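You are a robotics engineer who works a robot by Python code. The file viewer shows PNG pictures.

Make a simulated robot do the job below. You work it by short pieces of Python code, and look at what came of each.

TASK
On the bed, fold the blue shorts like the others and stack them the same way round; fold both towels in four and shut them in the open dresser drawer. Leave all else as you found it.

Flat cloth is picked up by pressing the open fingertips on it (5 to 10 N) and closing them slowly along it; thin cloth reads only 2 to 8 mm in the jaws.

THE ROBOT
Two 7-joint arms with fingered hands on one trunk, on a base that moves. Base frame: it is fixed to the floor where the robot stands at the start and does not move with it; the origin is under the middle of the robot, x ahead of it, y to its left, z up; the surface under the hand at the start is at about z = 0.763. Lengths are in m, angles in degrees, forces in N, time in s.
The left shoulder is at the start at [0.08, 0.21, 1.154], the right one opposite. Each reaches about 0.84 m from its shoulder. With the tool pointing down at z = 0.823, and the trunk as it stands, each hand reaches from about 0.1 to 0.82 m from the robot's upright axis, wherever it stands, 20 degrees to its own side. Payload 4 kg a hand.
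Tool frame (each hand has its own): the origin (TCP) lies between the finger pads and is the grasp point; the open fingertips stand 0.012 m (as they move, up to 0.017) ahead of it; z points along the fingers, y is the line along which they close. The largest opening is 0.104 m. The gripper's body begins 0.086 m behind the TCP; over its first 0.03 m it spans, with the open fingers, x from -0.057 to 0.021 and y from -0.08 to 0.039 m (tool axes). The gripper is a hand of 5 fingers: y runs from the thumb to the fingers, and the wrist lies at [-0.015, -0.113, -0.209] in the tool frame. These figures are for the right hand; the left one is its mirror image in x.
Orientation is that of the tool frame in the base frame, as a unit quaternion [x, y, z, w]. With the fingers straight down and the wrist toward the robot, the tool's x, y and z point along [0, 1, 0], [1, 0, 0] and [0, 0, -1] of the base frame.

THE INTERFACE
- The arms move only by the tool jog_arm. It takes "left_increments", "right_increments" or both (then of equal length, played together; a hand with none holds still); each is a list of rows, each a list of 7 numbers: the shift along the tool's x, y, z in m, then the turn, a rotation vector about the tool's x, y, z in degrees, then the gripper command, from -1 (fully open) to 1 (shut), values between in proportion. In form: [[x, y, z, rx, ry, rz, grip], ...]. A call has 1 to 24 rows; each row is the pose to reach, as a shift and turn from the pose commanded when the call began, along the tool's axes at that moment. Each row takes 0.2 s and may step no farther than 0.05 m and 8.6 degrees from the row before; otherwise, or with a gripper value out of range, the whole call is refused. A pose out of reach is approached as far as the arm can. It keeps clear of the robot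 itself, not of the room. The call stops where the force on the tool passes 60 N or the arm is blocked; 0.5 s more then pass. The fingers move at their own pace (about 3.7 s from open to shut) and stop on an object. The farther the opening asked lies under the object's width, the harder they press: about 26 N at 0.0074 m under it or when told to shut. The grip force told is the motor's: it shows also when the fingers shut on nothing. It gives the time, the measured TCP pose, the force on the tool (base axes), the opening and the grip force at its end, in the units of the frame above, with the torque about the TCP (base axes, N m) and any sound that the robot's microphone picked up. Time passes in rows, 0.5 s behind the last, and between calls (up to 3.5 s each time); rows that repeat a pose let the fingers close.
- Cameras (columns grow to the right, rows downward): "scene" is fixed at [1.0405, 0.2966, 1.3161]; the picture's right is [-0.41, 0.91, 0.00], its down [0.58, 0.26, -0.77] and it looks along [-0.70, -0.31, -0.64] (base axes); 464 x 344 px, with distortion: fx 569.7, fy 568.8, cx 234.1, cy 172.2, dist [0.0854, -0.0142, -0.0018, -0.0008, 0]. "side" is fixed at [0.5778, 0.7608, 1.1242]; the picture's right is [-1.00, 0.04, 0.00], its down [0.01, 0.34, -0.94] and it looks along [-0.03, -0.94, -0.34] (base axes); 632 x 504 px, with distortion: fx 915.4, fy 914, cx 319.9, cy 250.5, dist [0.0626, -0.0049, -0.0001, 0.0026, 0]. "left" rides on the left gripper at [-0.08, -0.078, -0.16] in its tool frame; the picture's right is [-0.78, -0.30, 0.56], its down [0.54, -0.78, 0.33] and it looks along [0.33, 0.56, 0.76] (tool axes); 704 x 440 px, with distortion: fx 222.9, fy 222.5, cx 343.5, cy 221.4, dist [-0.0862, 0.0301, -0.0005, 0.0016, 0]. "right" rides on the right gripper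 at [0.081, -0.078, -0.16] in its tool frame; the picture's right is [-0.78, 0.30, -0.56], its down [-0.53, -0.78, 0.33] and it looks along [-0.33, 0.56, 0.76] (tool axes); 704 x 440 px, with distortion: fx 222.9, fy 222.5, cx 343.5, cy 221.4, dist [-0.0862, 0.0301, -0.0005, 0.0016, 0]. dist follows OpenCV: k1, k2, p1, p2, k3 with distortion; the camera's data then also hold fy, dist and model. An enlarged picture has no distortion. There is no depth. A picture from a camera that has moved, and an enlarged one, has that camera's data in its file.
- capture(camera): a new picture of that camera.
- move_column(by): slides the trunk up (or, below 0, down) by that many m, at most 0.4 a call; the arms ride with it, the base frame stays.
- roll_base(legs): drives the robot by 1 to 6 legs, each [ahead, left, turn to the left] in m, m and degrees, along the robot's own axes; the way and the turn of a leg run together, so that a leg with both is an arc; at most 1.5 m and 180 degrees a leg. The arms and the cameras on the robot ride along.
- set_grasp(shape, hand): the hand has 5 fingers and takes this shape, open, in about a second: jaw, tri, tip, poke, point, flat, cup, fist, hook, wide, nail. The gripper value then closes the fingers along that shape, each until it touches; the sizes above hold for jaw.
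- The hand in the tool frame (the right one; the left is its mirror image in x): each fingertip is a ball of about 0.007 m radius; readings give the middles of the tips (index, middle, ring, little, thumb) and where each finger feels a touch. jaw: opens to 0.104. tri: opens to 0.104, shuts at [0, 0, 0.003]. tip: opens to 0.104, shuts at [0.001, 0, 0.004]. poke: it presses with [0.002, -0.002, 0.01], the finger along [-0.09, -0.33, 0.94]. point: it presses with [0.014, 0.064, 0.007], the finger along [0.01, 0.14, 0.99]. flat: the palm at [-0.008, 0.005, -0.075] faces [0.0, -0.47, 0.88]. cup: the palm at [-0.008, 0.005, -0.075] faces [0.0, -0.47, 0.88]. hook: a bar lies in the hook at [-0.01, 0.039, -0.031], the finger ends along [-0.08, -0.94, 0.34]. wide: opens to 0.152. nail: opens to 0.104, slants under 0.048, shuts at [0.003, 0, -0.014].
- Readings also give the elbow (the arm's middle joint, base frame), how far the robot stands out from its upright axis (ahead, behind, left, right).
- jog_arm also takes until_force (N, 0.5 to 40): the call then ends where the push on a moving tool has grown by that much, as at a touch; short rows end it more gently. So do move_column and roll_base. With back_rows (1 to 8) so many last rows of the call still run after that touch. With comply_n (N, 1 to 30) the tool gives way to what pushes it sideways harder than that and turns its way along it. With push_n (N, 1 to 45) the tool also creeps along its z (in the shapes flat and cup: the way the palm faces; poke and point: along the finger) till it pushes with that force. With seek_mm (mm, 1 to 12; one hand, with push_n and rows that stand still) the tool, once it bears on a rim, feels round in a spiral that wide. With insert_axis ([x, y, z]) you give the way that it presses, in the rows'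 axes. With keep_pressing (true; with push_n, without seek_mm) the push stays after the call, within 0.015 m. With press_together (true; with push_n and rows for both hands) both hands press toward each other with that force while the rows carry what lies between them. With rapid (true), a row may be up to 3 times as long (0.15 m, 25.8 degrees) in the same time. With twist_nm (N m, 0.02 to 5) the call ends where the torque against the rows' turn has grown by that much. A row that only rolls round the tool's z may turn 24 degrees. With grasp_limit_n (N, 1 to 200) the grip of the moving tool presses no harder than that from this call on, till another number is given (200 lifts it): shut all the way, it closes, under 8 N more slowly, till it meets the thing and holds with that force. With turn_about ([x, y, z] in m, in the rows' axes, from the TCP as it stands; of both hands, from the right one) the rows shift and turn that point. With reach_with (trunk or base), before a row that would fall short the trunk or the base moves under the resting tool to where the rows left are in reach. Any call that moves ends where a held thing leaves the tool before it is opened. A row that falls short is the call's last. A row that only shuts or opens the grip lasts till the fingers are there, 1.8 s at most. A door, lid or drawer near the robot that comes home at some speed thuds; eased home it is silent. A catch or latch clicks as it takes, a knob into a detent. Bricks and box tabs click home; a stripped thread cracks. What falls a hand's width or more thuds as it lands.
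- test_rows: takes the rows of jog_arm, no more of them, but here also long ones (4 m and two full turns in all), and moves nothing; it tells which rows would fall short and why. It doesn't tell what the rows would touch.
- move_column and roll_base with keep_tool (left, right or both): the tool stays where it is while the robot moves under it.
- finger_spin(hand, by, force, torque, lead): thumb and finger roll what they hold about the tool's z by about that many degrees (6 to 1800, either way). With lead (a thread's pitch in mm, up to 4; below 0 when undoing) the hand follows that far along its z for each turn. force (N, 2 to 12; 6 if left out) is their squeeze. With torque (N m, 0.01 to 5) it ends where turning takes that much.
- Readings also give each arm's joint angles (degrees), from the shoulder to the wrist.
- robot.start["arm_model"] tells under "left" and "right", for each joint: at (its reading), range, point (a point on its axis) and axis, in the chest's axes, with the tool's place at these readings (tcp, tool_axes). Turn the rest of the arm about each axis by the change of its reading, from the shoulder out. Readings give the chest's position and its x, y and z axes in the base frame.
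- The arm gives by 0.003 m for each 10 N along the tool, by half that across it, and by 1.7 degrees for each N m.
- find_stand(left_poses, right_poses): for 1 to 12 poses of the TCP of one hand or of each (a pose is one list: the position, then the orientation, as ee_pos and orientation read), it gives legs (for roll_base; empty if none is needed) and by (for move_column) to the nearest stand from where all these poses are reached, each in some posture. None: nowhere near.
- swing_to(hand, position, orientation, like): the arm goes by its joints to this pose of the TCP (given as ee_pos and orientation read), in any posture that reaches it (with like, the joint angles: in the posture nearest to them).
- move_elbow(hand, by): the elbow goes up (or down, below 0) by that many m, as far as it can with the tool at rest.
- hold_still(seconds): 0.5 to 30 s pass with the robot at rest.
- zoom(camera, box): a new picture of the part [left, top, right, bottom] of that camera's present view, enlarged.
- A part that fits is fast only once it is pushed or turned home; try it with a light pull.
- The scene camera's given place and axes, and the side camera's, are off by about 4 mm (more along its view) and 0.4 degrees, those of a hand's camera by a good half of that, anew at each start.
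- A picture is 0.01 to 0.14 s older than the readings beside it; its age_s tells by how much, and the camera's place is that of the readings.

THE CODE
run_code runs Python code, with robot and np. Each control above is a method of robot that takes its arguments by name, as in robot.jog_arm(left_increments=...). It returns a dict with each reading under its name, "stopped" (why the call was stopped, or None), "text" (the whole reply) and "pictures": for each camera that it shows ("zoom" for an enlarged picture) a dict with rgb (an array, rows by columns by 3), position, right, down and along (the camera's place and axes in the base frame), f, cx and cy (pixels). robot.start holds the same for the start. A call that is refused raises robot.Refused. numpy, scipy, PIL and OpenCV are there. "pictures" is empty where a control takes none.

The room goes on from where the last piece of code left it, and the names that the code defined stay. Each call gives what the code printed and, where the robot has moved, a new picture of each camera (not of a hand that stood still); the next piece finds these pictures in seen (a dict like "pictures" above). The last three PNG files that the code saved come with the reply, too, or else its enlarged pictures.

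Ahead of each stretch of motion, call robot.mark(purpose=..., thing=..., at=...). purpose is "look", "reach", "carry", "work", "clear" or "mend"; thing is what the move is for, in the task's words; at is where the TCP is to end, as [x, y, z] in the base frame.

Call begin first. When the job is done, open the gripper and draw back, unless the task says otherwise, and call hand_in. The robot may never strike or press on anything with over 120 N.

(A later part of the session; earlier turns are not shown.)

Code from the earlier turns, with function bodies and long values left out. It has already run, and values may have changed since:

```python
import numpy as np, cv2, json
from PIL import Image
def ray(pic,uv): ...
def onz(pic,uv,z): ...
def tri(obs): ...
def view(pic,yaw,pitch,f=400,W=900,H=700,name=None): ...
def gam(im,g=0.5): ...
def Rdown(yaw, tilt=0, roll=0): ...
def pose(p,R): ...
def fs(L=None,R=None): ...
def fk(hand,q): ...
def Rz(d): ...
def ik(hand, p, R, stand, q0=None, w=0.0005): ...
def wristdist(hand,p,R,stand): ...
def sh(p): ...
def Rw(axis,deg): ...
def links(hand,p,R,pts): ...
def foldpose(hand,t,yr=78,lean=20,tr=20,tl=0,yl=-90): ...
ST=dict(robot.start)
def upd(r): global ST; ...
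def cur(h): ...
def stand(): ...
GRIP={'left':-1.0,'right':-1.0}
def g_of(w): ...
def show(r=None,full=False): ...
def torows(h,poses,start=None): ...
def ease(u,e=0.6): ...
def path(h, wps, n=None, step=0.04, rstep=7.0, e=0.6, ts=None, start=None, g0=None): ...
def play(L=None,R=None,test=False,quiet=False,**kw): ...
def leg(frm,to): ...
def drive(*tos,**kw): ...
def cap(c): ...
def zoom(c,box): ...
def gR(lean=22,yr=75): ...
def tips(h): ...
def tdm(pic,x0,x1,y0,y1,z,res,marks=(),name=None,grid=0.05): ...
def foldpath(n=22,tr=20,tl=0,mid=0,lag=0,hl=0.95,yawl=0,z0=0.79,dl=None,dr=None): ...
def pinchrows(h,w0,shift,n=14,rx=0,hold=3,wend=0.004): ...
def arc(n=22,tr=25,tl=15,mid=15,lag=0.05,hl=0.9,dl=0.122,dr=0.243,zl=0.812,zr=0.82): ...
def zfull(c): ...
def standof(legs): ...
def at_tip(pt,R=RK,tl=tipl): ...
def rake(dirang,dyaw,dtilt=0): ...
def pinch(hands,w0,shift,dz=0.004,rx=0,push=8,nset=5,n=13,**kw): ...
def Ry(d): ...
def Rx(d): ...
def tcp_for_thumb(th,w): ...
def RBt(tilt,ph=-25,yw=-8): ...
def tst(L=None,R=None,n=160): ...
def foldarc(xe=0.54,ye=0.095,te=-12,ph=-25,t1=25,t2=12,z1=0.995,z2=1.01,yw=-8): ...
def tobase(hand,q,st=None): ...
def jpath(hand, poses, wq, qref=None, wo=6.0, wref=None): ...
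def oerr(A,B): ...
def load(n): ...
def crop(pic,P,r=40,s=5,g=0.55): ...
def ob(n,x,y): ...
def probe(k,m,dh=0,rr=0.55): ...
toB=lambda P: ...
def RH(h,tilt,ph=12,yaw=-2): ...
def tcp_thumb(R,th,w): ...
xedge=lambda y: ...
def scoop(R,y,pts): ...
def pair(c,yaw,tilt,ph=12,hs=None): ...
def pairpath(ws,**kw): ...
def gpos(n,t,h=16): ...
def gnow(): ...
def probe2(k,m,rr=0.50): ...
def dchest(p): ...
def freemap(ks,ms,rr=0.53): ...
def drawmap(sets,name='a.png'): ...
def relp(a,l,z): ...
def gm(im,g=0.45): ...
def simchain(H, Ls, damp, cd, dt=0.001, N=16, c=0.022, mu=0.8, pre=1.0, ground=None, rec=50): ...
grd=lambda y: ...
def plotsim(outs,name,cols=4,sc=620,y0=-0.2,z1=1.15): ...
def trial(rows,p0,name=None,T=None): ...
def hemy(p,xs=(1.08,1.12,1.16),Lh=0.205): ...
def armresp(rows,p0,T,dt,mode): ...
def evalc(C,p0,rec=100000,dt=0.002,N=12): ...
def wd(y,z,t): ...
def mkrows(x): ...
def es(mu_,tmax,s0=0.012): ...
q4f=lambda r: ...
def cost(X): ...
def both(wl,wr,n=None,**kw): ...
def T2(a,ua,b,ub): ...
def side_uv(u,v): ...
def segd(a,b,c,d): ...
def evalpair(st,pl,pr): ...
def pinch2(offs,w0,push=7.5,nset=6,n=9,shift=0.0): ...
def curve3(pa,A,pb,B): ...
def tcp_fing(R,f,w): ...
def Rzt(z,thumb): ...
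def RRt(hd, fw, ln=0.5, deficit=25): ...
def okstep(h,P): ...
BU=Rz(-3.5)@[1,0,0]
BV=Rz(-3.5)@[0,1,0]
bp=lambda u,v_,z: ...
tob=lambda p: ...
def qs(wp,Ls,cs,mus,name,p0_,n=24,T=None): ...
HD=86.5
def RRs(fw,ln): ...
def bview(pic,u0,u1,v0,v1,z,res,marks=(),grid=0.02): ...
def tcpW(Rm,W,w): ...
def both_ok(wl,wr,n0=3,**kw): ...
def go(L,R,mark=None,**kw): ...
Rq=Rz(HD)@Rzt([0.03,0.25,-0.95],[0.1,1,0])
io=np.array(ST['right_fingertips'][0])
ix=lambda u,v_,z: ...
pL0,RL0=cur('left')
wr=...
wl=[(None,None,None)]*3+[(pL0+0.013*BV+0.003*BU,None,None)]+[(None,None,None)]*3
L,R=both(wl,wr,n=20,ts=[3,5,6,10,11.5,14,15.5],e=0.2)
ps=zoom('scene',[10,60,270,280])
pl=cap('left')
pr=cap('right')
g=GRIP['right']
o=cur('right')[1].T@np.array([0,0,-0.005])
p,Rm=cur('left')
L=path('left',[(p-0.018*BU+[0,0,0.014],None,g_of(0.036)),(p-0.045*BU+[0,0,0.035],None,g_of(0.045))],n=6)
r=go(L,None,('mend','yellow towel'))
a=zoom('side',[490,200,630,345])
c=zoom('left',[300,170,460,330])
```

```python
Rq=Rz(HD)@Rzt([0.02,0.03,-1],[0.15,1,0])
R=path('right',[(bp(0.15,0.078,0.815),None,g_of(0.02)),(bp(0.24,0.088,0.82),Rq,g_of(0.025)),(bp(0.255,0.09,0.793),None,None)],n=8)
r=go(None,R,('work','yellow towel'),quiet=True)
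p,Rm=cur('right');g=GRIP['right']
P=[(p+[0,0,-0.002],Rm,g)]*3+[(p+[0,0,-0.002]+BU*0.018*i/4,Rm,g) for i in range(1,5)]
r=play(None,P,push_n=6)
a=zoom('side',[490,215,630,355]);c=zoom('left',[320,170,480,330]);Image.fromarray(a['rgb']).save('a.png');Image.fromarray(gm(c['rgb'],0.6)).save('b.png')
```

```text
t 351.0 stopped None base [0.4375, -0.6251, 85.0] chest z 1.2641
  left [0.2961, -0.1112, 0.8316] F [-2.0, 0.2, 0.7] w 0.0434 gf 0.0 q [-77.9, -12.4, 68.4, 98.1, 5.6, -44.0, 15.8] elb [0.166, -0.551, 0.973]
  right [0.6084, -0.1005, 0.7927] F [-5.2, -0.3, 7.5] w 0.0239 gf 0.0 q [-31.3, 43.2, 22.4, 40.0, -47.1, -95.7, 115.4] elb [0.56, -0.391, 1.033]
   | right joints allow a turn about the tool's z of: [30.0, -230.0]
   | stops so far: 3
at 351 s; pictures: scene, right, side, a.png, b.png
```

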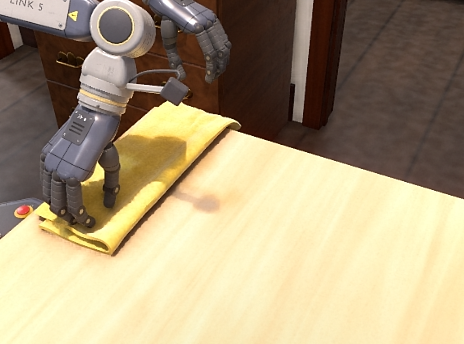

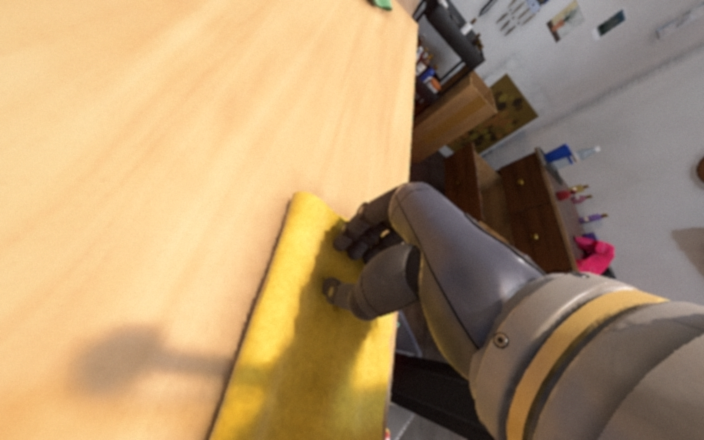

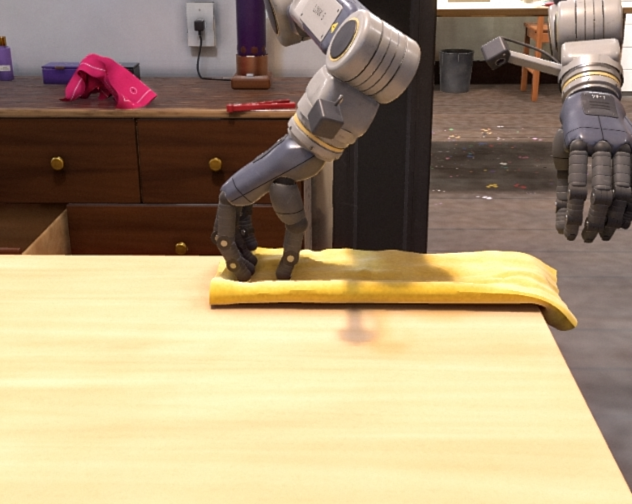

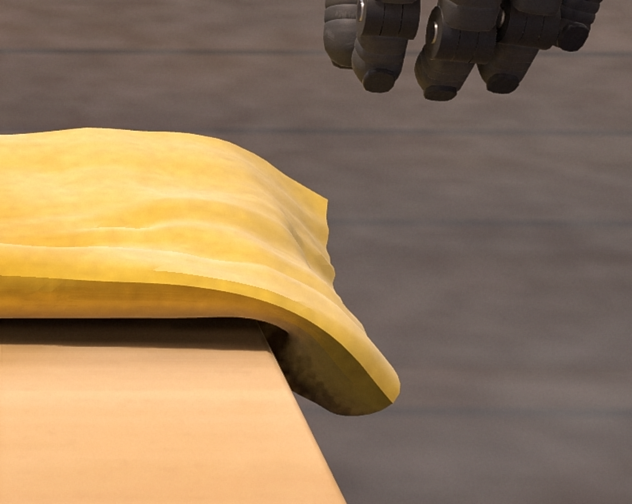

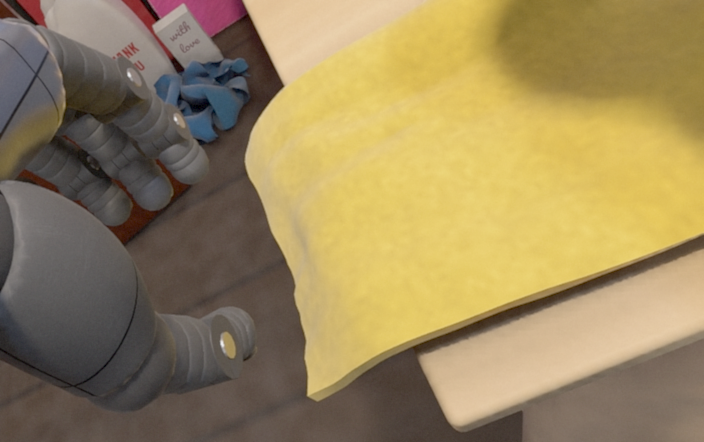

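```python
def xfer(p,Rm,frm,to):
    # the pose that rides to (p,Rm) when the base goes from stand 'frm' to stand 'to'
    Rd=Rz(frm[2]-to[2]);return np.array([frm[0],frm[1],0])+Rd@(np.array(p)-[to[0],to[1],0]),Rd@Rm
S2=(0.285,-0.60,55.0)
pl_,Rl_=xfer(bp(-0.085,0.08,0.82),Rdown(0,48),stand(),S2);print(np.round(pl_,3))
hd=stand()[2]
L,R=both_ok([(cur('left')[0]+[-0.06,-0.01,0.005],Rdown(55,22),g_of(0.055)),(pl_,Rl_,None)],[(cur('right')[0]+[0.003,-0.005,0.05],None,None),(relp(0.44,-0.22,0.95),RH('right',15,0,hd-15),g_of(0.04))],n0=10,ts=[1,3])
o_,Q=jpath('left',L,[.005]*7);print(len(L),np.round(Q[[3,7,-1]]))
r=go(L,R,('reach','yellow towel',bp(-0.085,0.08,0.82)))
if r and not r['stopped']: r=drive(S2)
```

```text
[ 0.154 -0.199  0.82 ]
20 [[ -83.  -29.   69.   97.   28.  -32.    5.]
 [-100.  -66.   50.   89.   44.    7.   15.]
 [ -98.  -58.   44.   49.    9.   77.   36.]]
t 355.8 stopped None base [0.4375, -0.6252, 85.0] chest z 1.2641
  left [0.1541, -0.199, 0.8205] F [-0.1, -0.4, 0.4] w 0.0544 gf 0.0 q [-92.6, -53.0, 56.5, 48.6, -7.1, 77.3, 42.9] elb [-0.012, -0.508, 1.092]
  right [0.6965, -0.2068, 0.9476] F [-0.3, 0.5, 0.3] w 0.0389 gf 0.2 q [-25.9, -9.9, 19.5, 125.4, -16.2, -67.7, 22.8] elb [0.672, -0.627, 0.972]
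   | left joints allow a turn about the tool's z of: [50.0, -260.0]
   | right joints allow a turn about the tool's z of: [220.0, -90.0]
   | stops so far: 3
t 358.1 stopped None base [0.2881, -0.6003, 55.4] chest z 1.2641
  left [0.2527, -0.0915, 0.8203] F [0.1, -1.5, 0.5] w 0.0544 gf 0.0 q [-92.6, -53.0, 56.5, 48.6, -7.1, 77.2, 43.0] elb [-0.045, -0.278, 1.093]
  right [0.7189, -0.3685, 0.9476] F [0.4, 0.2, 2.1] w 0.0389 gf 0.2 q [-25.9, -9.9, 19.4, 125.3, -16.3, -67.8, 22.9] elb [0.489, -0.721, 0.972]
   | stops so far: 3
at 358 s; pictures: scene, right, left, side
```

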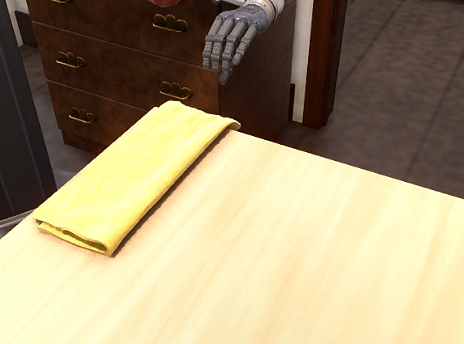

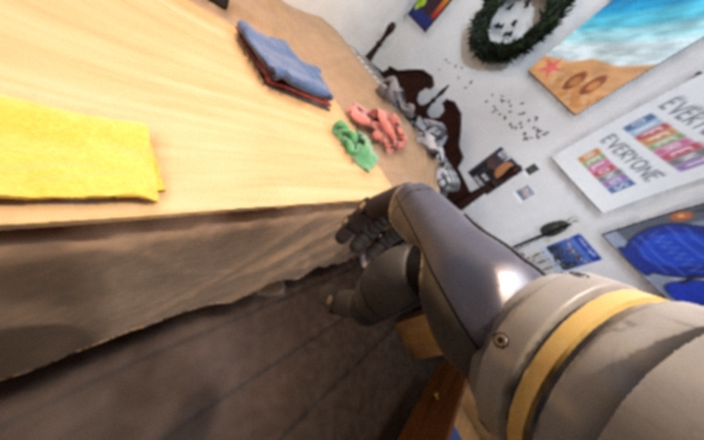

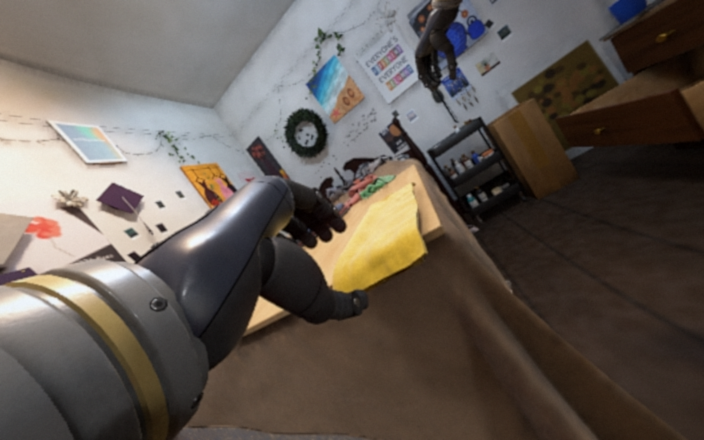

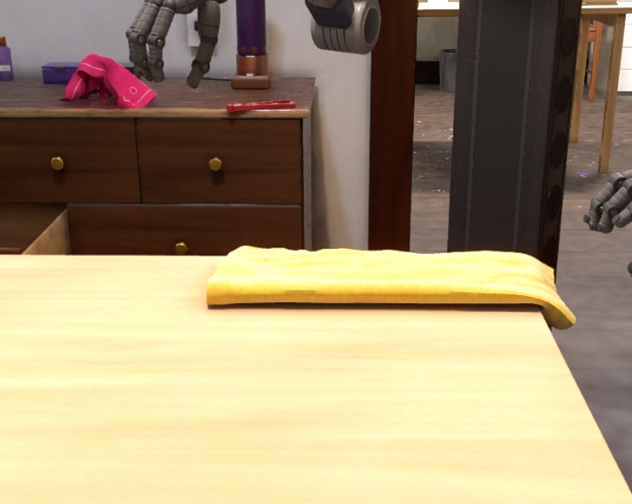

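```python
ps=zoom('scene',[10,70,270,280]);pr=cap('right');zl=zoom('left',[310,200,450,310]);zs=zoom('side',[490,235,610,345])
Image.fromarray(np.vstack([bview(p,-0.07,0.39,-0.02,0.19,0.782,0.0006) for p in (ps,pr)])).save('a.png');Image.fromarray(gm(zl['rgb'],0.6)).save('b.png');Image.fromarray(zs['rgb']).save('c.png')
Rg=Rdown(-2,50);vv=0.077
def thp(u,z,w,Rm=None): Rm=Rg if Rm is None else Rm;return (tcp_thumb(Rm,bp(u,vv,z),w),Rm,g_of(w))
Lg=path('left',[thp(-0.065,0.757,0.068),thp(-0.032,0.742,0.068),thp(-0.012,0.748,0.066)],n=8)
print(tst(Lg,None,300))
arc=[(bp(0.01,vv,0.80),Rg,None),(bp(0.05,vv,0.87),Rdown(-2,35),None),(bp(0.15,vv,0.92),Rdown(-2,15),None),(bp(0.25,vv,0.87),Rdown(-2,0),None),(bp(0.30,vv,0.81),Rdown(-2,-10),None)]
La=path('left',arc,n=16);print(tst(La,None,300));o_,Q=jpath('left',La,[.005]*7);print(np.round(Q[::2]))
```

```text
every row is in reach
left hand would fall short: row 9, 10, 11, 12, 13, 14, 15, 16 (row 9: joint 1 at its end (1 is at the shoulder); short by 0.036 m and 6.0 degrees; another posture of the arm reaches the last pose; with reach_with the robot looks for a place from which the rows are in reach)
[[ -95.  -51.   57.   48.   -7.   76.   42.]
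 [-101.  -47.   60.   46.   -6.   73.   41.]
 [-103.  -50.   59.   57.   -7.   60.   44.]
 [-106.  -66.   59.   82.  -15.   34.   64.]
 [-107.  -38.   90.   94. -101.   41.  127.]
 [-107.  -12.   90.   91. -127.   22.  122.]
 [ -22.   38.   20.   61. -164.   76.  126.]
 [ -19.   45.    7.   43. -164.   67.  132.]]
at 358 s; pictures: scene, side, a.png, b.png, c.png
```

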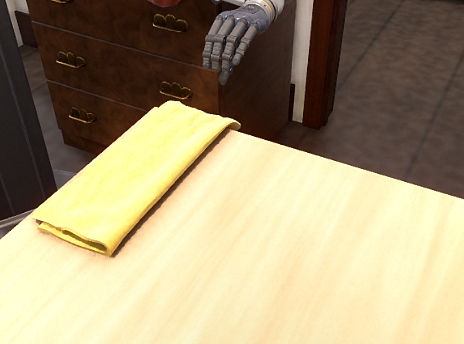

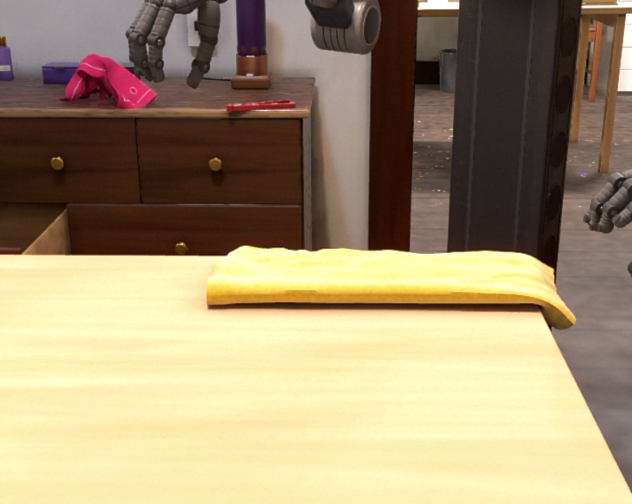

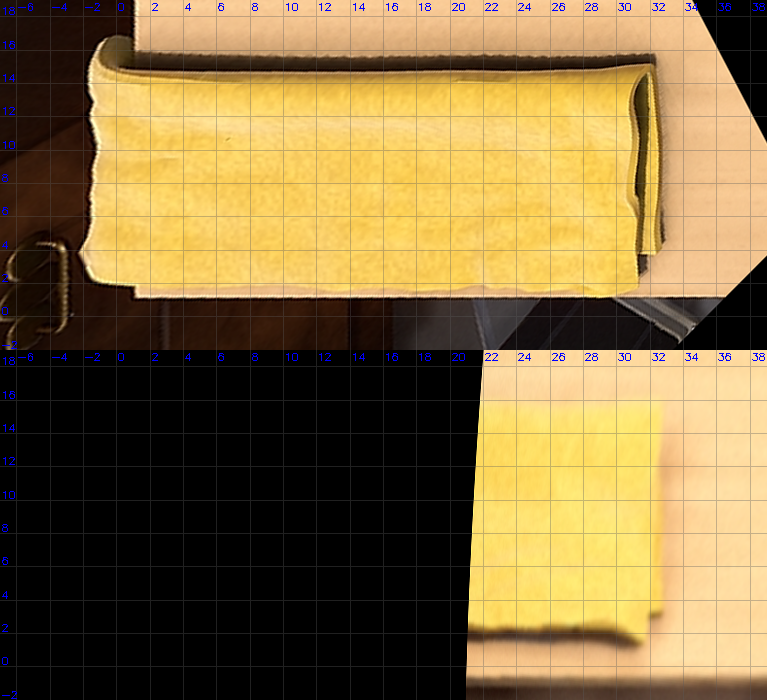

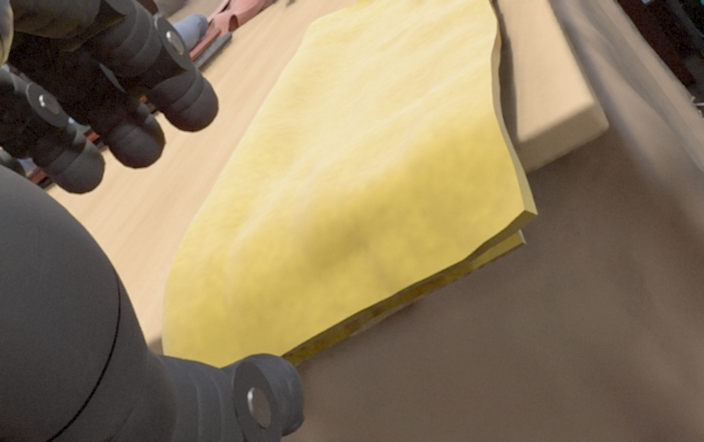

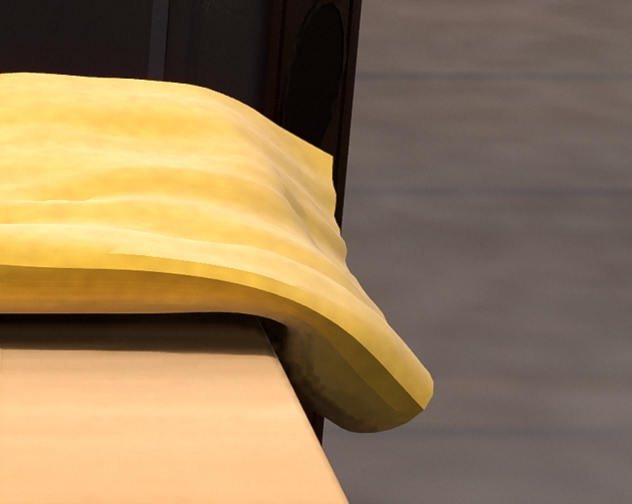

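```python
def foldpath(tend,yend=-2):
    return [(bp(-0.005,vv,0.80),Rg,None),(bp(-0.04,vv,0.88),Rdown(-2,40),None),(bp(-0.07,vv,0.955),Rdown(-2,25),None),(bp(-0.02,vv,0.935),Rdown(-2,15),None),(bp(0.06,vv,0.885),Rdown(-2,(15+tend)/2),None),(bp(0.118,vv,0.81),Rdown(yend,tend),None)]
for te in (10,0,-10):
    La=path('left',foldpath(te),n=22);print(te,tst(La,None,330))
o_,Q=jpath('left',La,[.005]*7);print(np.round(Q[::2]))
q,e,a_,P=ik('left',*cur('left'),stand(),q0=np.array([20,30,10,50,70,-80,-110.]));print(np.round(q),e,np.round(P[3],2))
q0=np.array(ST['left_joint angles']);print([np.round(tobase('left',q0+(q-q0)*s)[0],2).tolist() for s in np.linspace(0,1,7)])
```

```text
10 left hand would fall short: row 18, 19, 20, 21, 22 (row 18: joint 1 at its end (1 is at the shoulder); short by 0.017 m and 0.0 degrees; another posture of the arm reaches the last pose; with reach_with the robot looks for a place from which the rows are in reach)
0 left hand would fall short: row 17, 18, 19, 20, 21, 22 (row 17: joint 1 at its end (1 is at the shoulder); short by 0.016 m and 1.0 degrees; another posture of the arm reaches the last pose; with reach_with the robot looks for a place from which the rows are in reach)
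-10 left hand would fall short: row 16, 17, 18, 19, 20, 21, 22 (row 16: joint 1 at its end (1 is at the shoulder); short by 0.008 m and 1.0 degrees; another posture of the arm reaches the last pose; with reach_with the robot looks for a place from which the rows are in reach)
[[ -95.  -51.   57.   48.   -7.   76.   42.]
 [-100.  -48.   59.   47.   -6.   73.   41.]
 [-104.  -47.   61.   45.   -6.   73.   41.]
 [ -96.  -56.   56.   61.   -8.   63.   47.]
 [ -87.  -66.   61.   79.  -20.   55.   63.]
 [ -81.  -66.   77.   91.  -50.   58.   93.]
 [ -91.  -66.   77.   96.  -68.   50.  113.]
 [-104.  -66.   76.   95.  -83.   45.  130.]
 [-107.  -43.   90.   94. -111.   56.  136.]
 [-107.  -32.   90.   92. -124.   51.  135.]
 [-107.  -25.   90.   89. -133.   46.  133.]]
[  47.   21.   18.   47.   67. -111. -118.] 2.3320907269315785e-07 [ 0.15 -0.33  0.98]
[[0.25, -0.1, 0.82], [0.15, -0.06, 0.69], [0.08, -0.15, 0.57], [0.14, -0.25, 0.51], [0.26, -0.26, 0.55], [0.32, -0.17, 0.67], [0.25, -0.09, 0.82]]
at 358 s; pictures: scene, side
```

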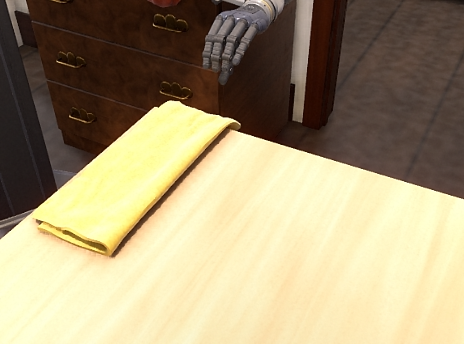

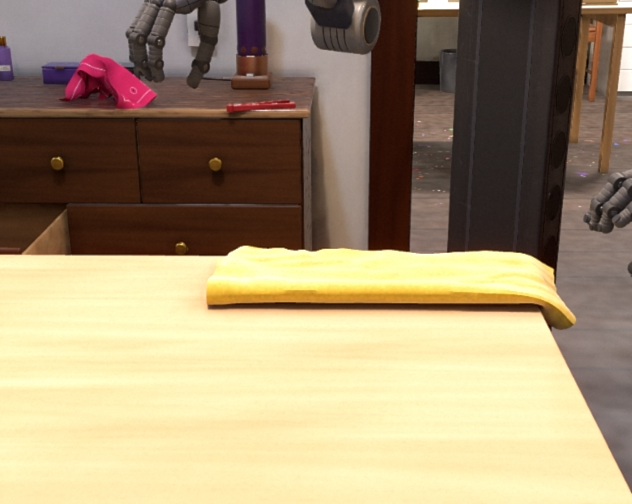

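```python
s0=stand()
for S3 in [(0.288,-0.60,35),(0.27,-0.60,25),(0.288,-0.60,25),(0.25,-0.60,15)]:
    P=[]
    for k in (1,2,3):
        st=np.array(s0[:3])+(np.array(S3)-s0[:3])*k/3;P.append((*xfer(*cur('left'),s0,st),0))
    La=path('left',foldpath(-8),n=14,start=(Lg[-1][0],Lg[-1][1]))
    P+=[(*xfer(a,b,s0,S3),0) for a,b,g in Lg[3::4]+La]
    o_,Q=jpath('left',P,[.005]*7);print(S3,tst(P,None,200));print(np.round(Q[[2,4,9,14,18]]).tolist())
```

```text
(0.288, -0.6, 35) every row is in reach
[[-64.0, -56.0, 49.0, 47.0, -6.0, 86.0, 39.0], [-75.0, -47.0, 53.0, 43.0, -5.0, 80.0, 36.0], [-52.0, -66.0, 62.0, 81.0, -30.0, 66.0, 66.0], [-73.0, -66.0, 70.0, 102.0, -87.0, 45.0, 130.0], [-97.0, -61.0, 68.0, 90.0, -108.0, 44.0, 154.0]]
(0.27, -0.6, 25) every row is in reach
[[-53.0, -57.0, 47.0, 44.0, -4.0, 89.0, 38.0], [-63.0, -48.0, 50.0, 42.0, -4.0, 83.0, 35.0], [-39.0, -66.0, 63.0, 80.0, -31.0, 70.0, 65.0], [-58.0, -66.0, 69.0, 103.0, -86.0, 47.0, 126.0], [-81.0, -60.0, 67.0, 93.0, -109.0, 45.0, 151.0]]
(0.288, -0.6, 25) every row is in reach
[[-53.0, -57.0, 47.0, 41.0, -5.0, 93.0, 38.0], [-62.0, -48.0, 50.0, 40.0, -4.0, 85.0, 35.0], [-38.0, -66.0, 64.0, 78.0, -32.0, 73.0, 65.0], [-55.0, -65.0, 69.0, 103.0, -85.0, 49.0, 122.0], [-77.0, -59.0, 66.0, 94.0, -108.0, 45.0, 148.0]]
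(0.25, -0.6, 15) every row is in reach
[[-44.0, -58.0, 46.0, 40.0, -3.0, 93.0, 37.0], [-53.0, -49.0, 48.0, 39.0, -2.0, 86.0, 34.0], [-28.0, -66.0, 64.0, 78.0, -32.0, 73.0, 65.0], [-44.0, -65.0, 69.0, 103.0, -84.0, 50.0, 122.0], [-67.0, -60.0, 66.0, 94.0, -108.0, 45.0, 148.0]]
at 358 s; pictures: scene, side
```

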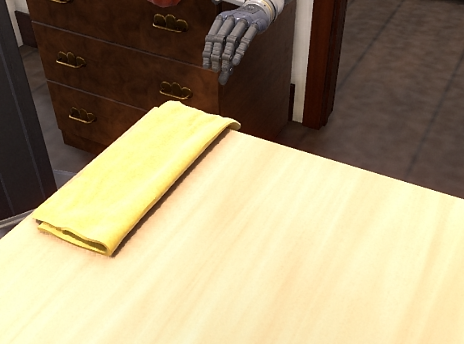

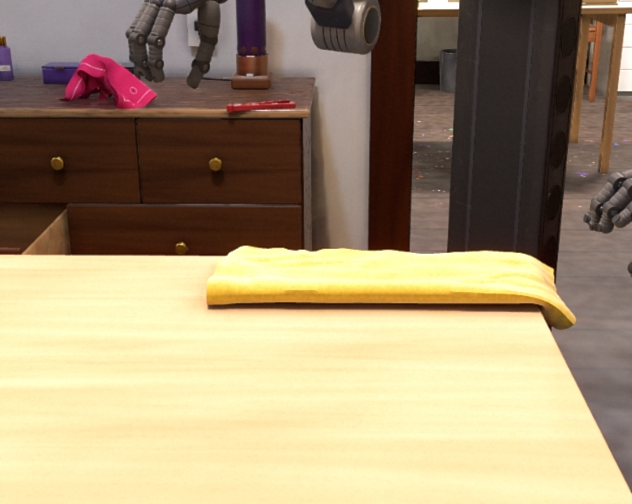

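```python
robot.mark(purpose='reach',thing='yellow towel',at=[float(x) for x in Lg[-1][0]])
r=drive((0.28,-0.60,29.0),keep_tool='left')
Lg=path('left',[thp(-0.065,0.757,0.068),thp(-0.034,0.741,0.068),thp(-0.013,0.747,0.066)],n=8)
r=go(Lg,None);print([tob(t) for t in tips('left')])
zl=zoom('left',[300,190,450,330]);zs=zoom('side',[490,215,630,355]);Image.fromarray(gm(zl['rgb'],0.6)).save('b.png');Image.fromarray(zs['rgb']).save('c.png')
```

```text
t 362.2 stopped None base [0.278, -0.5988, 28.9] chest z 1.2641
  left [0.2552, -0.0923, 0.8204] F [-1.0, -0.2, 0.4] w 0.0544 gf 0.0 q [-57.7, -57.0, 47.5, 45.0, -4.6, 88.5, 38.1] elb [0.016, -0.264, 1.112]
  right [0.7684, -0.5864, 0.9476] F [-0.6, -0.8, 0.7] w 0.0389 gf 0.0 q [-25.9, -9.8, 19.5, 125.3, -16.2, -67.8, 22.9] elb [0.405, -0.798, 0.972]
   | stops so far: 3
t 364.2 stopped None base [0.278, -0.5988, 28.9] chest z 1.2641
  left [0.3478, -0.0975, 0.779] F [-0.9, -0.7, 0.7] w 0.067 gf 0.1 q [-67.4, -47.7, 50.2, 42.0, -3.6, 81.6, 35.1] elb [0.06, -0.244, 1.0719]
  right [0.7687, -0.586, 0.9475] F [-0.6, -0.9, 0.7] w 0.0389 gf 0.2 q [-25.9, -9.8, 19.5, 125.2, -16.2, -67.8, 22.9] elb [0.405, -0.798, 0.972]
   | left joints allow a turn about the tool's z of: [220.0, -270.0]
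   | stops so far: 3
[array([0.039, 0.072, 0.807]), array([0.039, 0.09 , 0.808]), array([0.036, 0.106, 0.811]), array([0.025, 0.119, 0.817]), array([-0.014,  0.076,  0.746])]
at 364 s; pictures: scene, right, left, side, b.png, c.png
```

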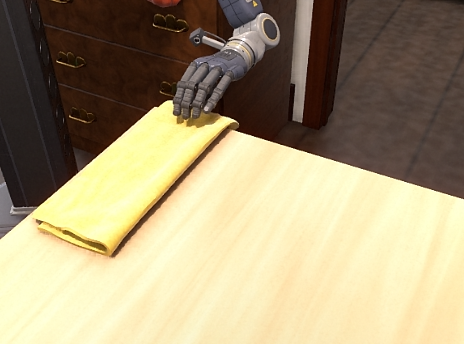

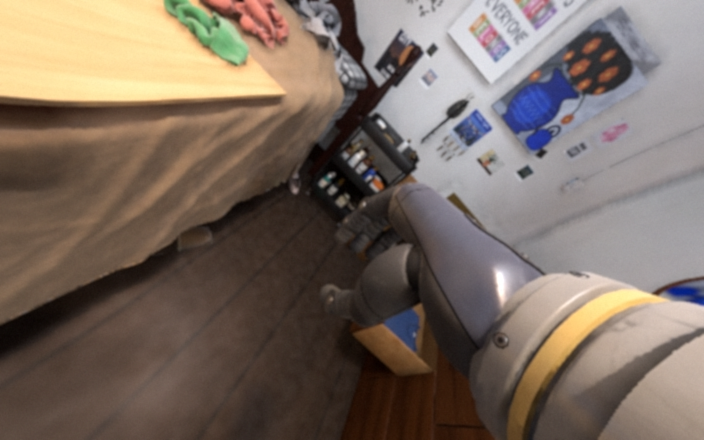

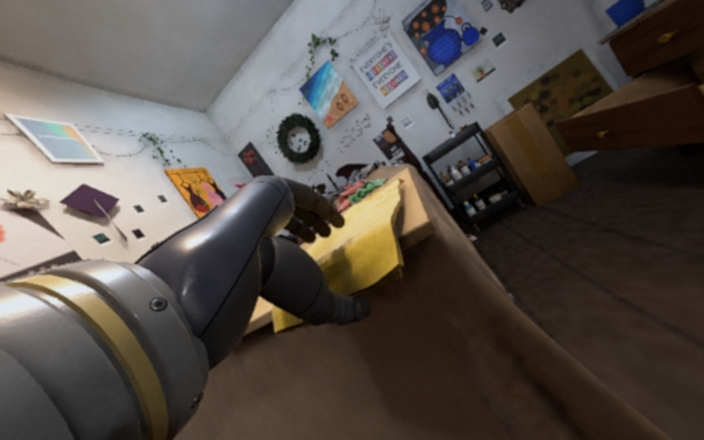

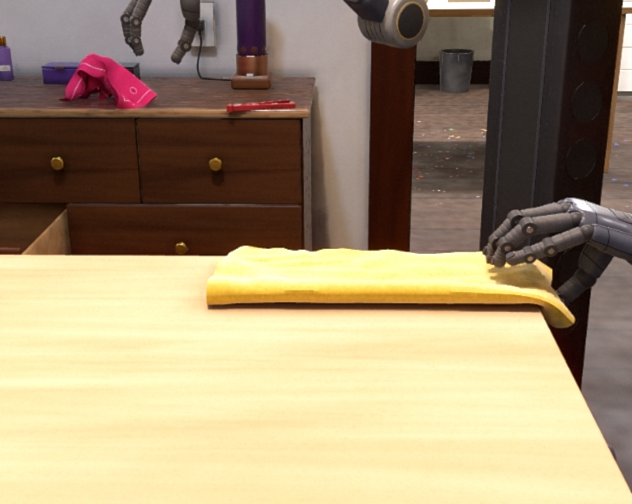

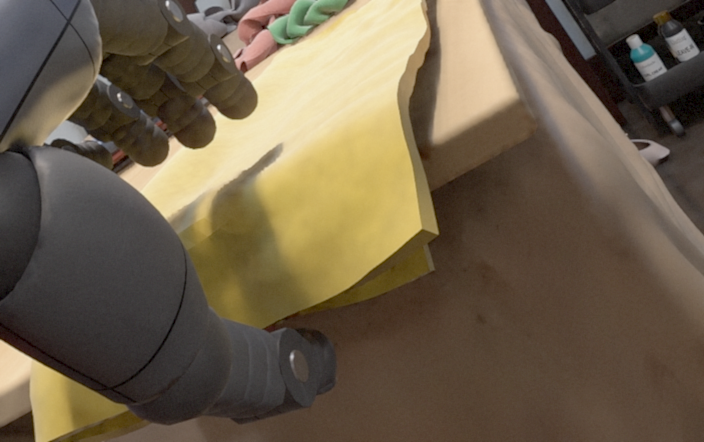

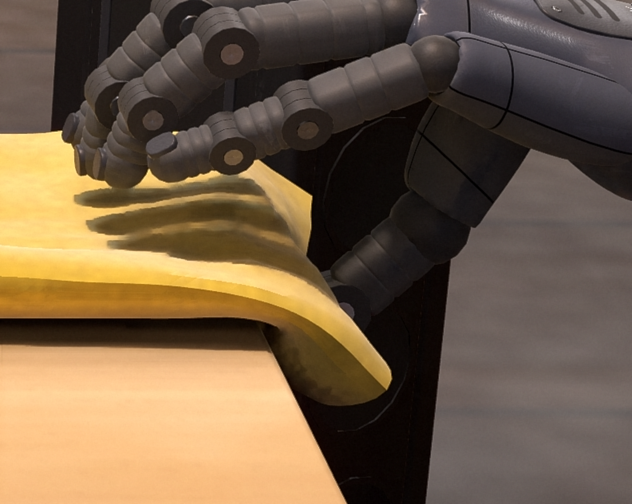

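```python
R58=Rdown(-2,58)
L=path('left',[thp(-0.008,0.747,0.062,R58),thp(-0.0115,0.762,0.055,R58),thp(-0.012,0.778,0.045,R58),thp(-0.006,0.789,0.034,R58)],n=8,ts=[1,2,3,4],e=0.2)
r=go(L,None,('reach','yellow towel'));print([tob(t) for t in tips('left')])
zl=zoom('left',[300,190,450,330]);zs=zoom('side',[490,195,630,335]);Image.fromarray(gm(zl['rgb'],0.6)).save('b.png');Image.fromarray(zs['rgb']).save('c.png')
```

```text
t 366.4 stopped None base [0.278, -0.5988, 28.9] chest z 1.2641
  left [0.3419, -0.0964, 0.811] F [-1.2, 0.4, -0.2] w 0.0335 gf 0.1 q [-67.4, -46.7, 52.5, 38.9, -1.3, 91.3, 35.2] elb [0.063, -0.247, 1.067]
  right [0.7687, -0.586, 0.9475] F [-0.6, -0.8, 0.7] w 0.0389 gf 0.0 q [-25.9, -9.8, 19.5, 125.2, -16.2, -67.8, 22.9] elb [0.405, -0.798, 0.972]
   | left joints allow a turn about the tool's z of: [360.0, -290.0]
   | stops so far: 3
[array([0.02 , 0.073, 0.828]), array([0.021, 0.089, 0.831]), array([0.014, 0.107, 0.829]), array([0.005, 0.12 , 0.837]), array([-0.006,  0.078,  0.791])]
at 367 s; pictures: scene, left, side, b.png, c.png
```

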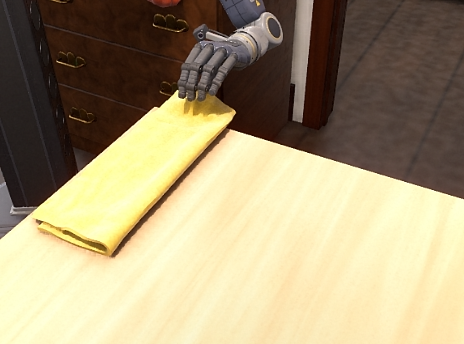

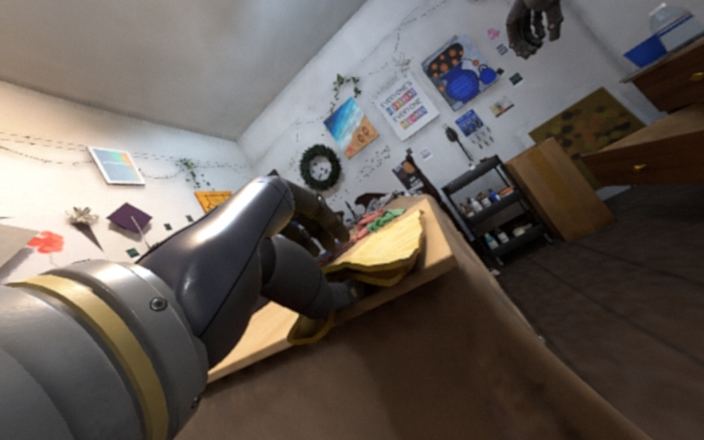

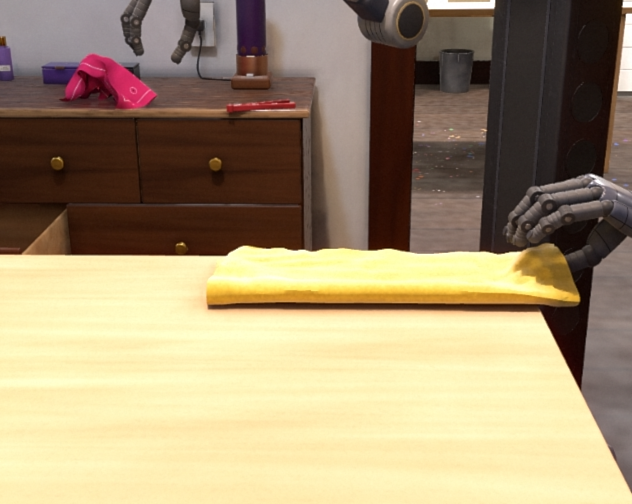

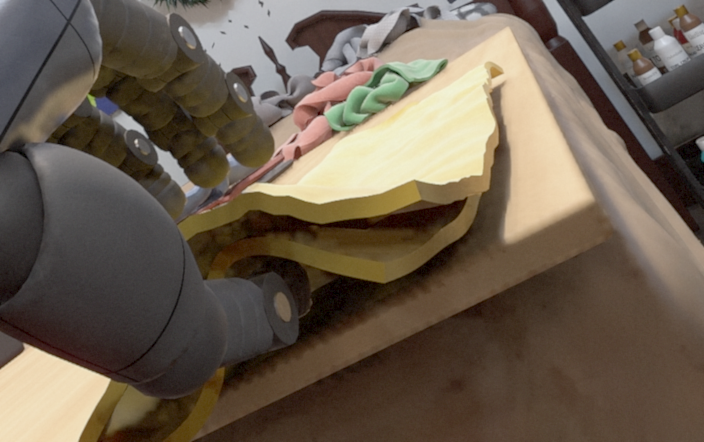

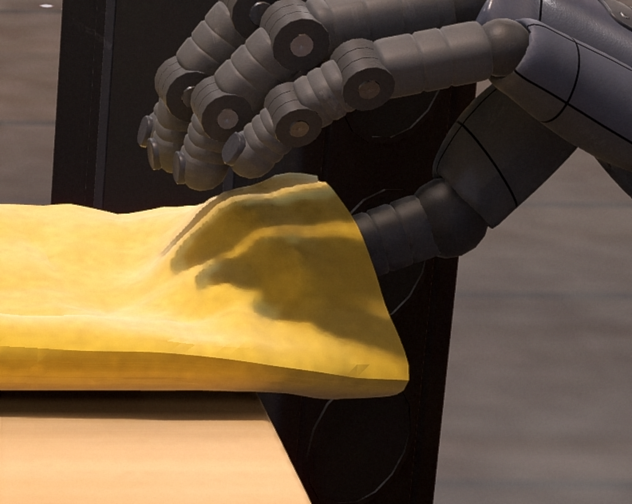

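```python
L=path('left',[thp(-0.002,0.79,0.02,R58),thp(-0.001,0.792,0.006,R58)],n=5,e=0);L+=[(L[-1][0],R58,1.0)]*2
r=go(L,None,('reach','yellow towel'),grasp_limit_n=12);print(ST['left_fingertips'])
if 0.002<ST['left_gripper_width']<0.012:
    L=path('left',[(bp(-0.035,vv,0.875),Rdown(-2,42),1.0),(bp(-0.07,vv,0.95),Rdown(-2,25),None)],n=9)
    r=go(L,None,('work','yellow towel'))
    ps=zoom('scene',[60,30,280,230]);Image.fromarray(bview(ps,-0.07,0.39,-0.02,0.19,0.782,0.0006)).save('a.png')
```

```text
t 368.9 stopped None base [0.278, -0.5988, 28.9] chest z 1.2641
  left [0.3396, -0.0978, 0.8026] F [-0.1, 0.8, 0.9] w 0.0076 gf 11.7 q [-68.4, -45.7, 52.6, 36.4, -1.3, 92.3, 34.8] elb [0.067, -0.246, 1.064]
  right [0.7687, -0.586, 0.9475] F [-0.6, -0.8, 0.7] w 0.0389 gf 0.0 q [-25.9, -9.8, 19.5, 125.2, -16.2, -67.8, 22.9] elb [0.405, -0.798, 0.972]
   | left_mean force: [-0.14, 0.68, 0.84]
   | right_mean force: [-0.62, -0.83, 0.71]
   | left joints allow a turn about the tool's z of: [360.0, -290.0]
   | stops so far: 3
[[-0.0053, 0.0087, 0.0037], [0.0113, 0.0097, 0.0027], [0.0281, 0.0049, 0.0003], [0.0426, 0.0069, -0.0115], [0.0004, -0.009, 0.0016]]
t 371.2 stopped None base [0.278, -0.5988, 28.9] chest z 1.264
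  left [0.2668, -0.0927, 0.9493] F [-1.8, 0.4, -1.1] w 0.0056 gf 11.9 q [-38.2, -66.3, 75.5, 91.3, -49.9, 71.1, 85.4] elb [-0.027, -0.35, 1.148]
  right [0.7684, -0.5862, 0.9476] F [-0.5, -0.7, 1.3] w 0.0389 gf 0.2 q [-25.9, -9.8, 19.5, 125.2, -16.2, -67.8, 22.9] elb [0.405, -0.798, 0.972]
   | left joints allow a turn about the tool's z of: [280.0, -60.0]
   | stops so far: 3
at 371 s; pictures: scene, left, side, a.png
```

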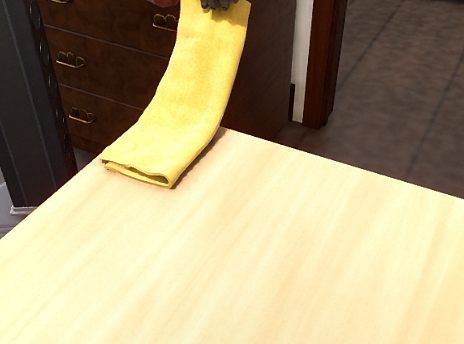

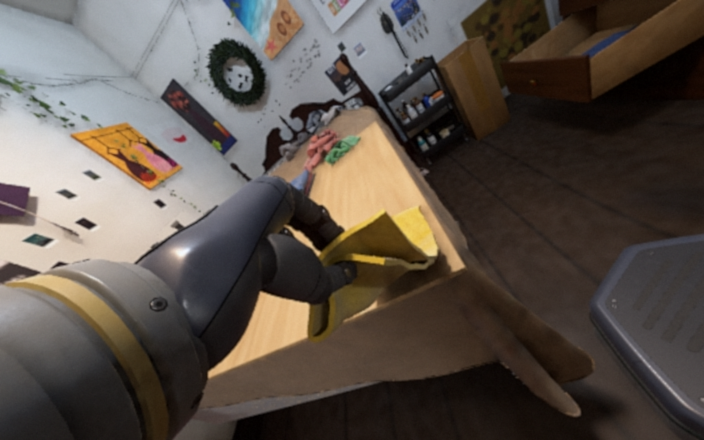

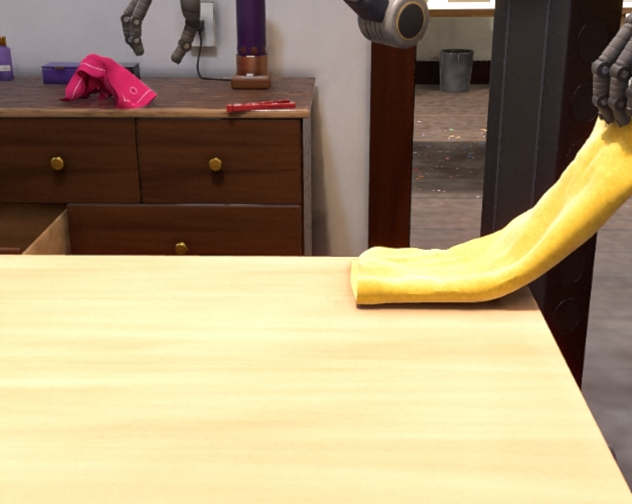

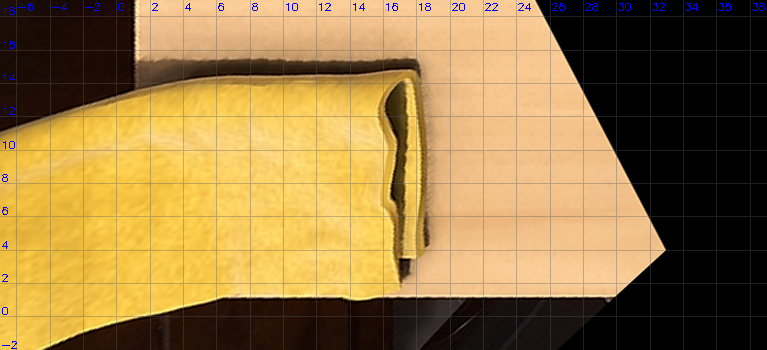

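```python
L=path('left',[(bp(-0.082,vv,0.977),Rdown(-2,22),1.0),(bp(-0.03,vv,0.945),Rdown(-2,14),None),(bp(0.035,vv,0.895),Rdown(-2,4),None),(bp(0.08,vv,0.845),Rdown(-2,-4),None)],n=14,ts=[1,2.3,3.6,4.8],e=0.4)
r=go(L,None,('work','yellow towel'))
ps=zoom('scene',[90,40,290,220]);Image.fromarray(bview(ps,-0.07,0.25,-0.02,0.19,0.782,0.0005)).save('a.png')
```

```text
t 374.7 stopped None base [0.278, -0.5988, 28.9] chest z 1.2645
  left [0.4174, -0.1025, 0.8446] F [-0.6, 0.0, 1.2] w 0.0054 gf 12.4 q [-68.6, -46.4, 78.4, 98.5, -112.6, 62.5, 135.7] elb [0.068, -0.25, 1.061]
  right [0.7688, -0.5861, 0.9475] F [-1.4, -0.8, 0.2] w 0.0389 gf 0.0 q [-25.9, -9.9, 19.4, 125.2, -16.3, -67.7, 22.9] elb [0.405, -0.798, 0.972]
   | left joints allow a turn about the tool's z of: [80.0, -40.0]
   | stops so far: 3
at 375 s; pictures: scene, left, side, a.png
```

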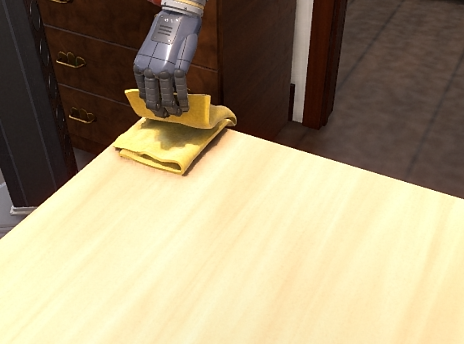

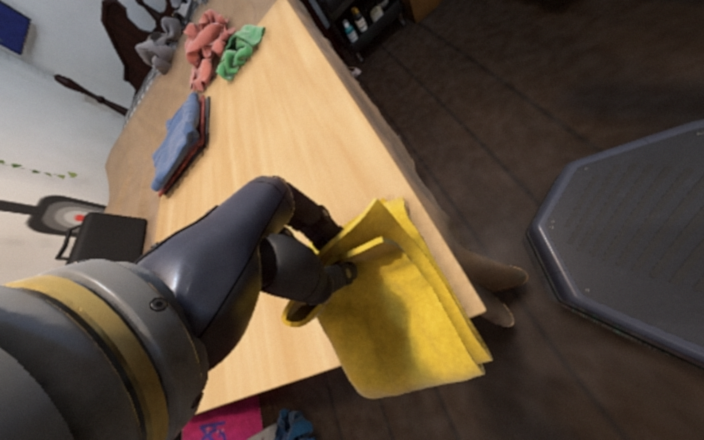

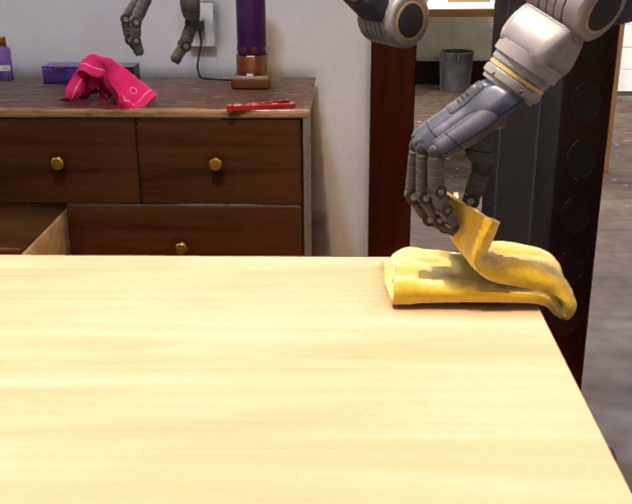

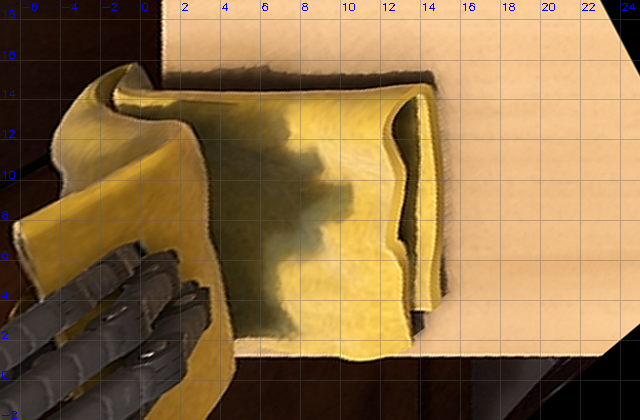

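```python
zs=zoom('side',[375,170,595,335]);Image.fromarray(zs['rgb']).save('a.png');pl=cap('left');zl=zoom('left',[270,180,510,410]);Image.fromarray(gm(zl['rgb'],0.7)).save('b.png');ps=zoom('scene',[105,70,245,185]);Image.fromarray(ps['rgb']).save('c.png')
print('far corner',tob(tri([(cap('side'),(497,222)),(cap('scene'),(210,96))])[0]),'near corner',tob(tri([(pl,(378,199)),(cap('scene'),(126,91))])[0]))
```

```text
far corner [0.046 0.142 0.862] near corner [0.101 0.026 0.865]
at 375 s; pictures: a.png, b.png, c.png
```

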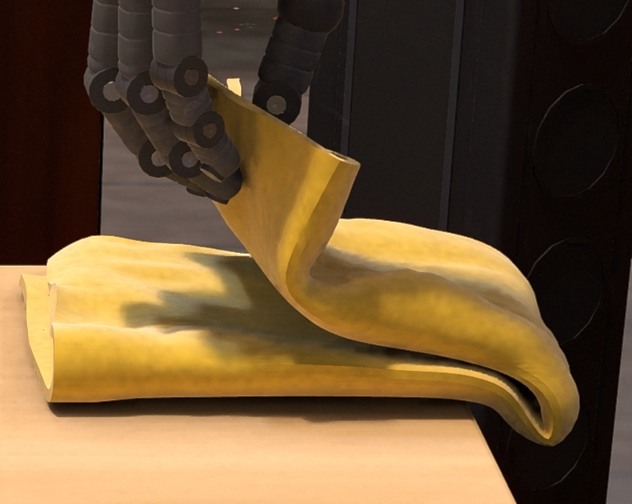

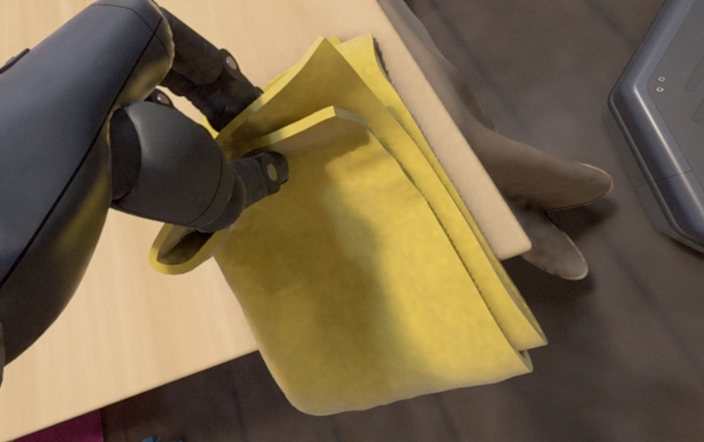

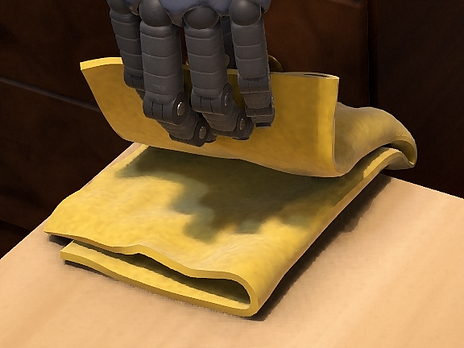

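```python
Re=Rdown(-20,-24)
L=path('left',[(bp(0.098,vv,0.825),Rdown(-12,-15),1.0),(bp(0.109,vv,0.806),Re,None)],n=6)
r=go(L,None,('work','yellow towel'));print([tob(t) for t in tips('left')])
zs=zoom('side',[355,180,595,335]);Image.fromarray(zs['rgb']).save('a.png');zl=zoom('left',[270,180,510,410]);Image.fromarray(gm(zl['rgb'],0.7)).save('b.png');ps=zoom('scene',[95,75,245,190]);Image.fromarray(ps['rgb']).save('c.png')
```

```text
t 376.4 stopped None base [0.278, -0.5988, 28.9] chest z 1.2644
  left [0.4472, -0.1034, 0.8062] F [-0.1, 1.5, -0.7] w 0.0054 gf 12.1 q [-97.7, -50.3, 82.3, 86.4, -121.1, 71.9, 139.2] elb [0.147, -0.166, 1.075]
  right [0.7689, -0.5862, 0.9475] F [-1.4, -0.8, 0.3] w 0.0389 gf 0.0 q [-25.9, -10.0, 19.4, 125.3, -16.3, -67.8, 23.0] elb [0.405, -0.798, 0.972]
   | left joints allow a turn about the tool's z of: [20.0, -30.0]
   | stops so far: 3
[array([0.114, 0.071, 0.8  ]), array([0.12 , 0.086, 0.8  ]), array([0.121, 0.103, 0.805]), array([0.132, 0.115, 0.815]), array([0.099, 0.079, 0.808])]
at 376 s; pictures: scene, left, side, a.png, b.png, c.png
```

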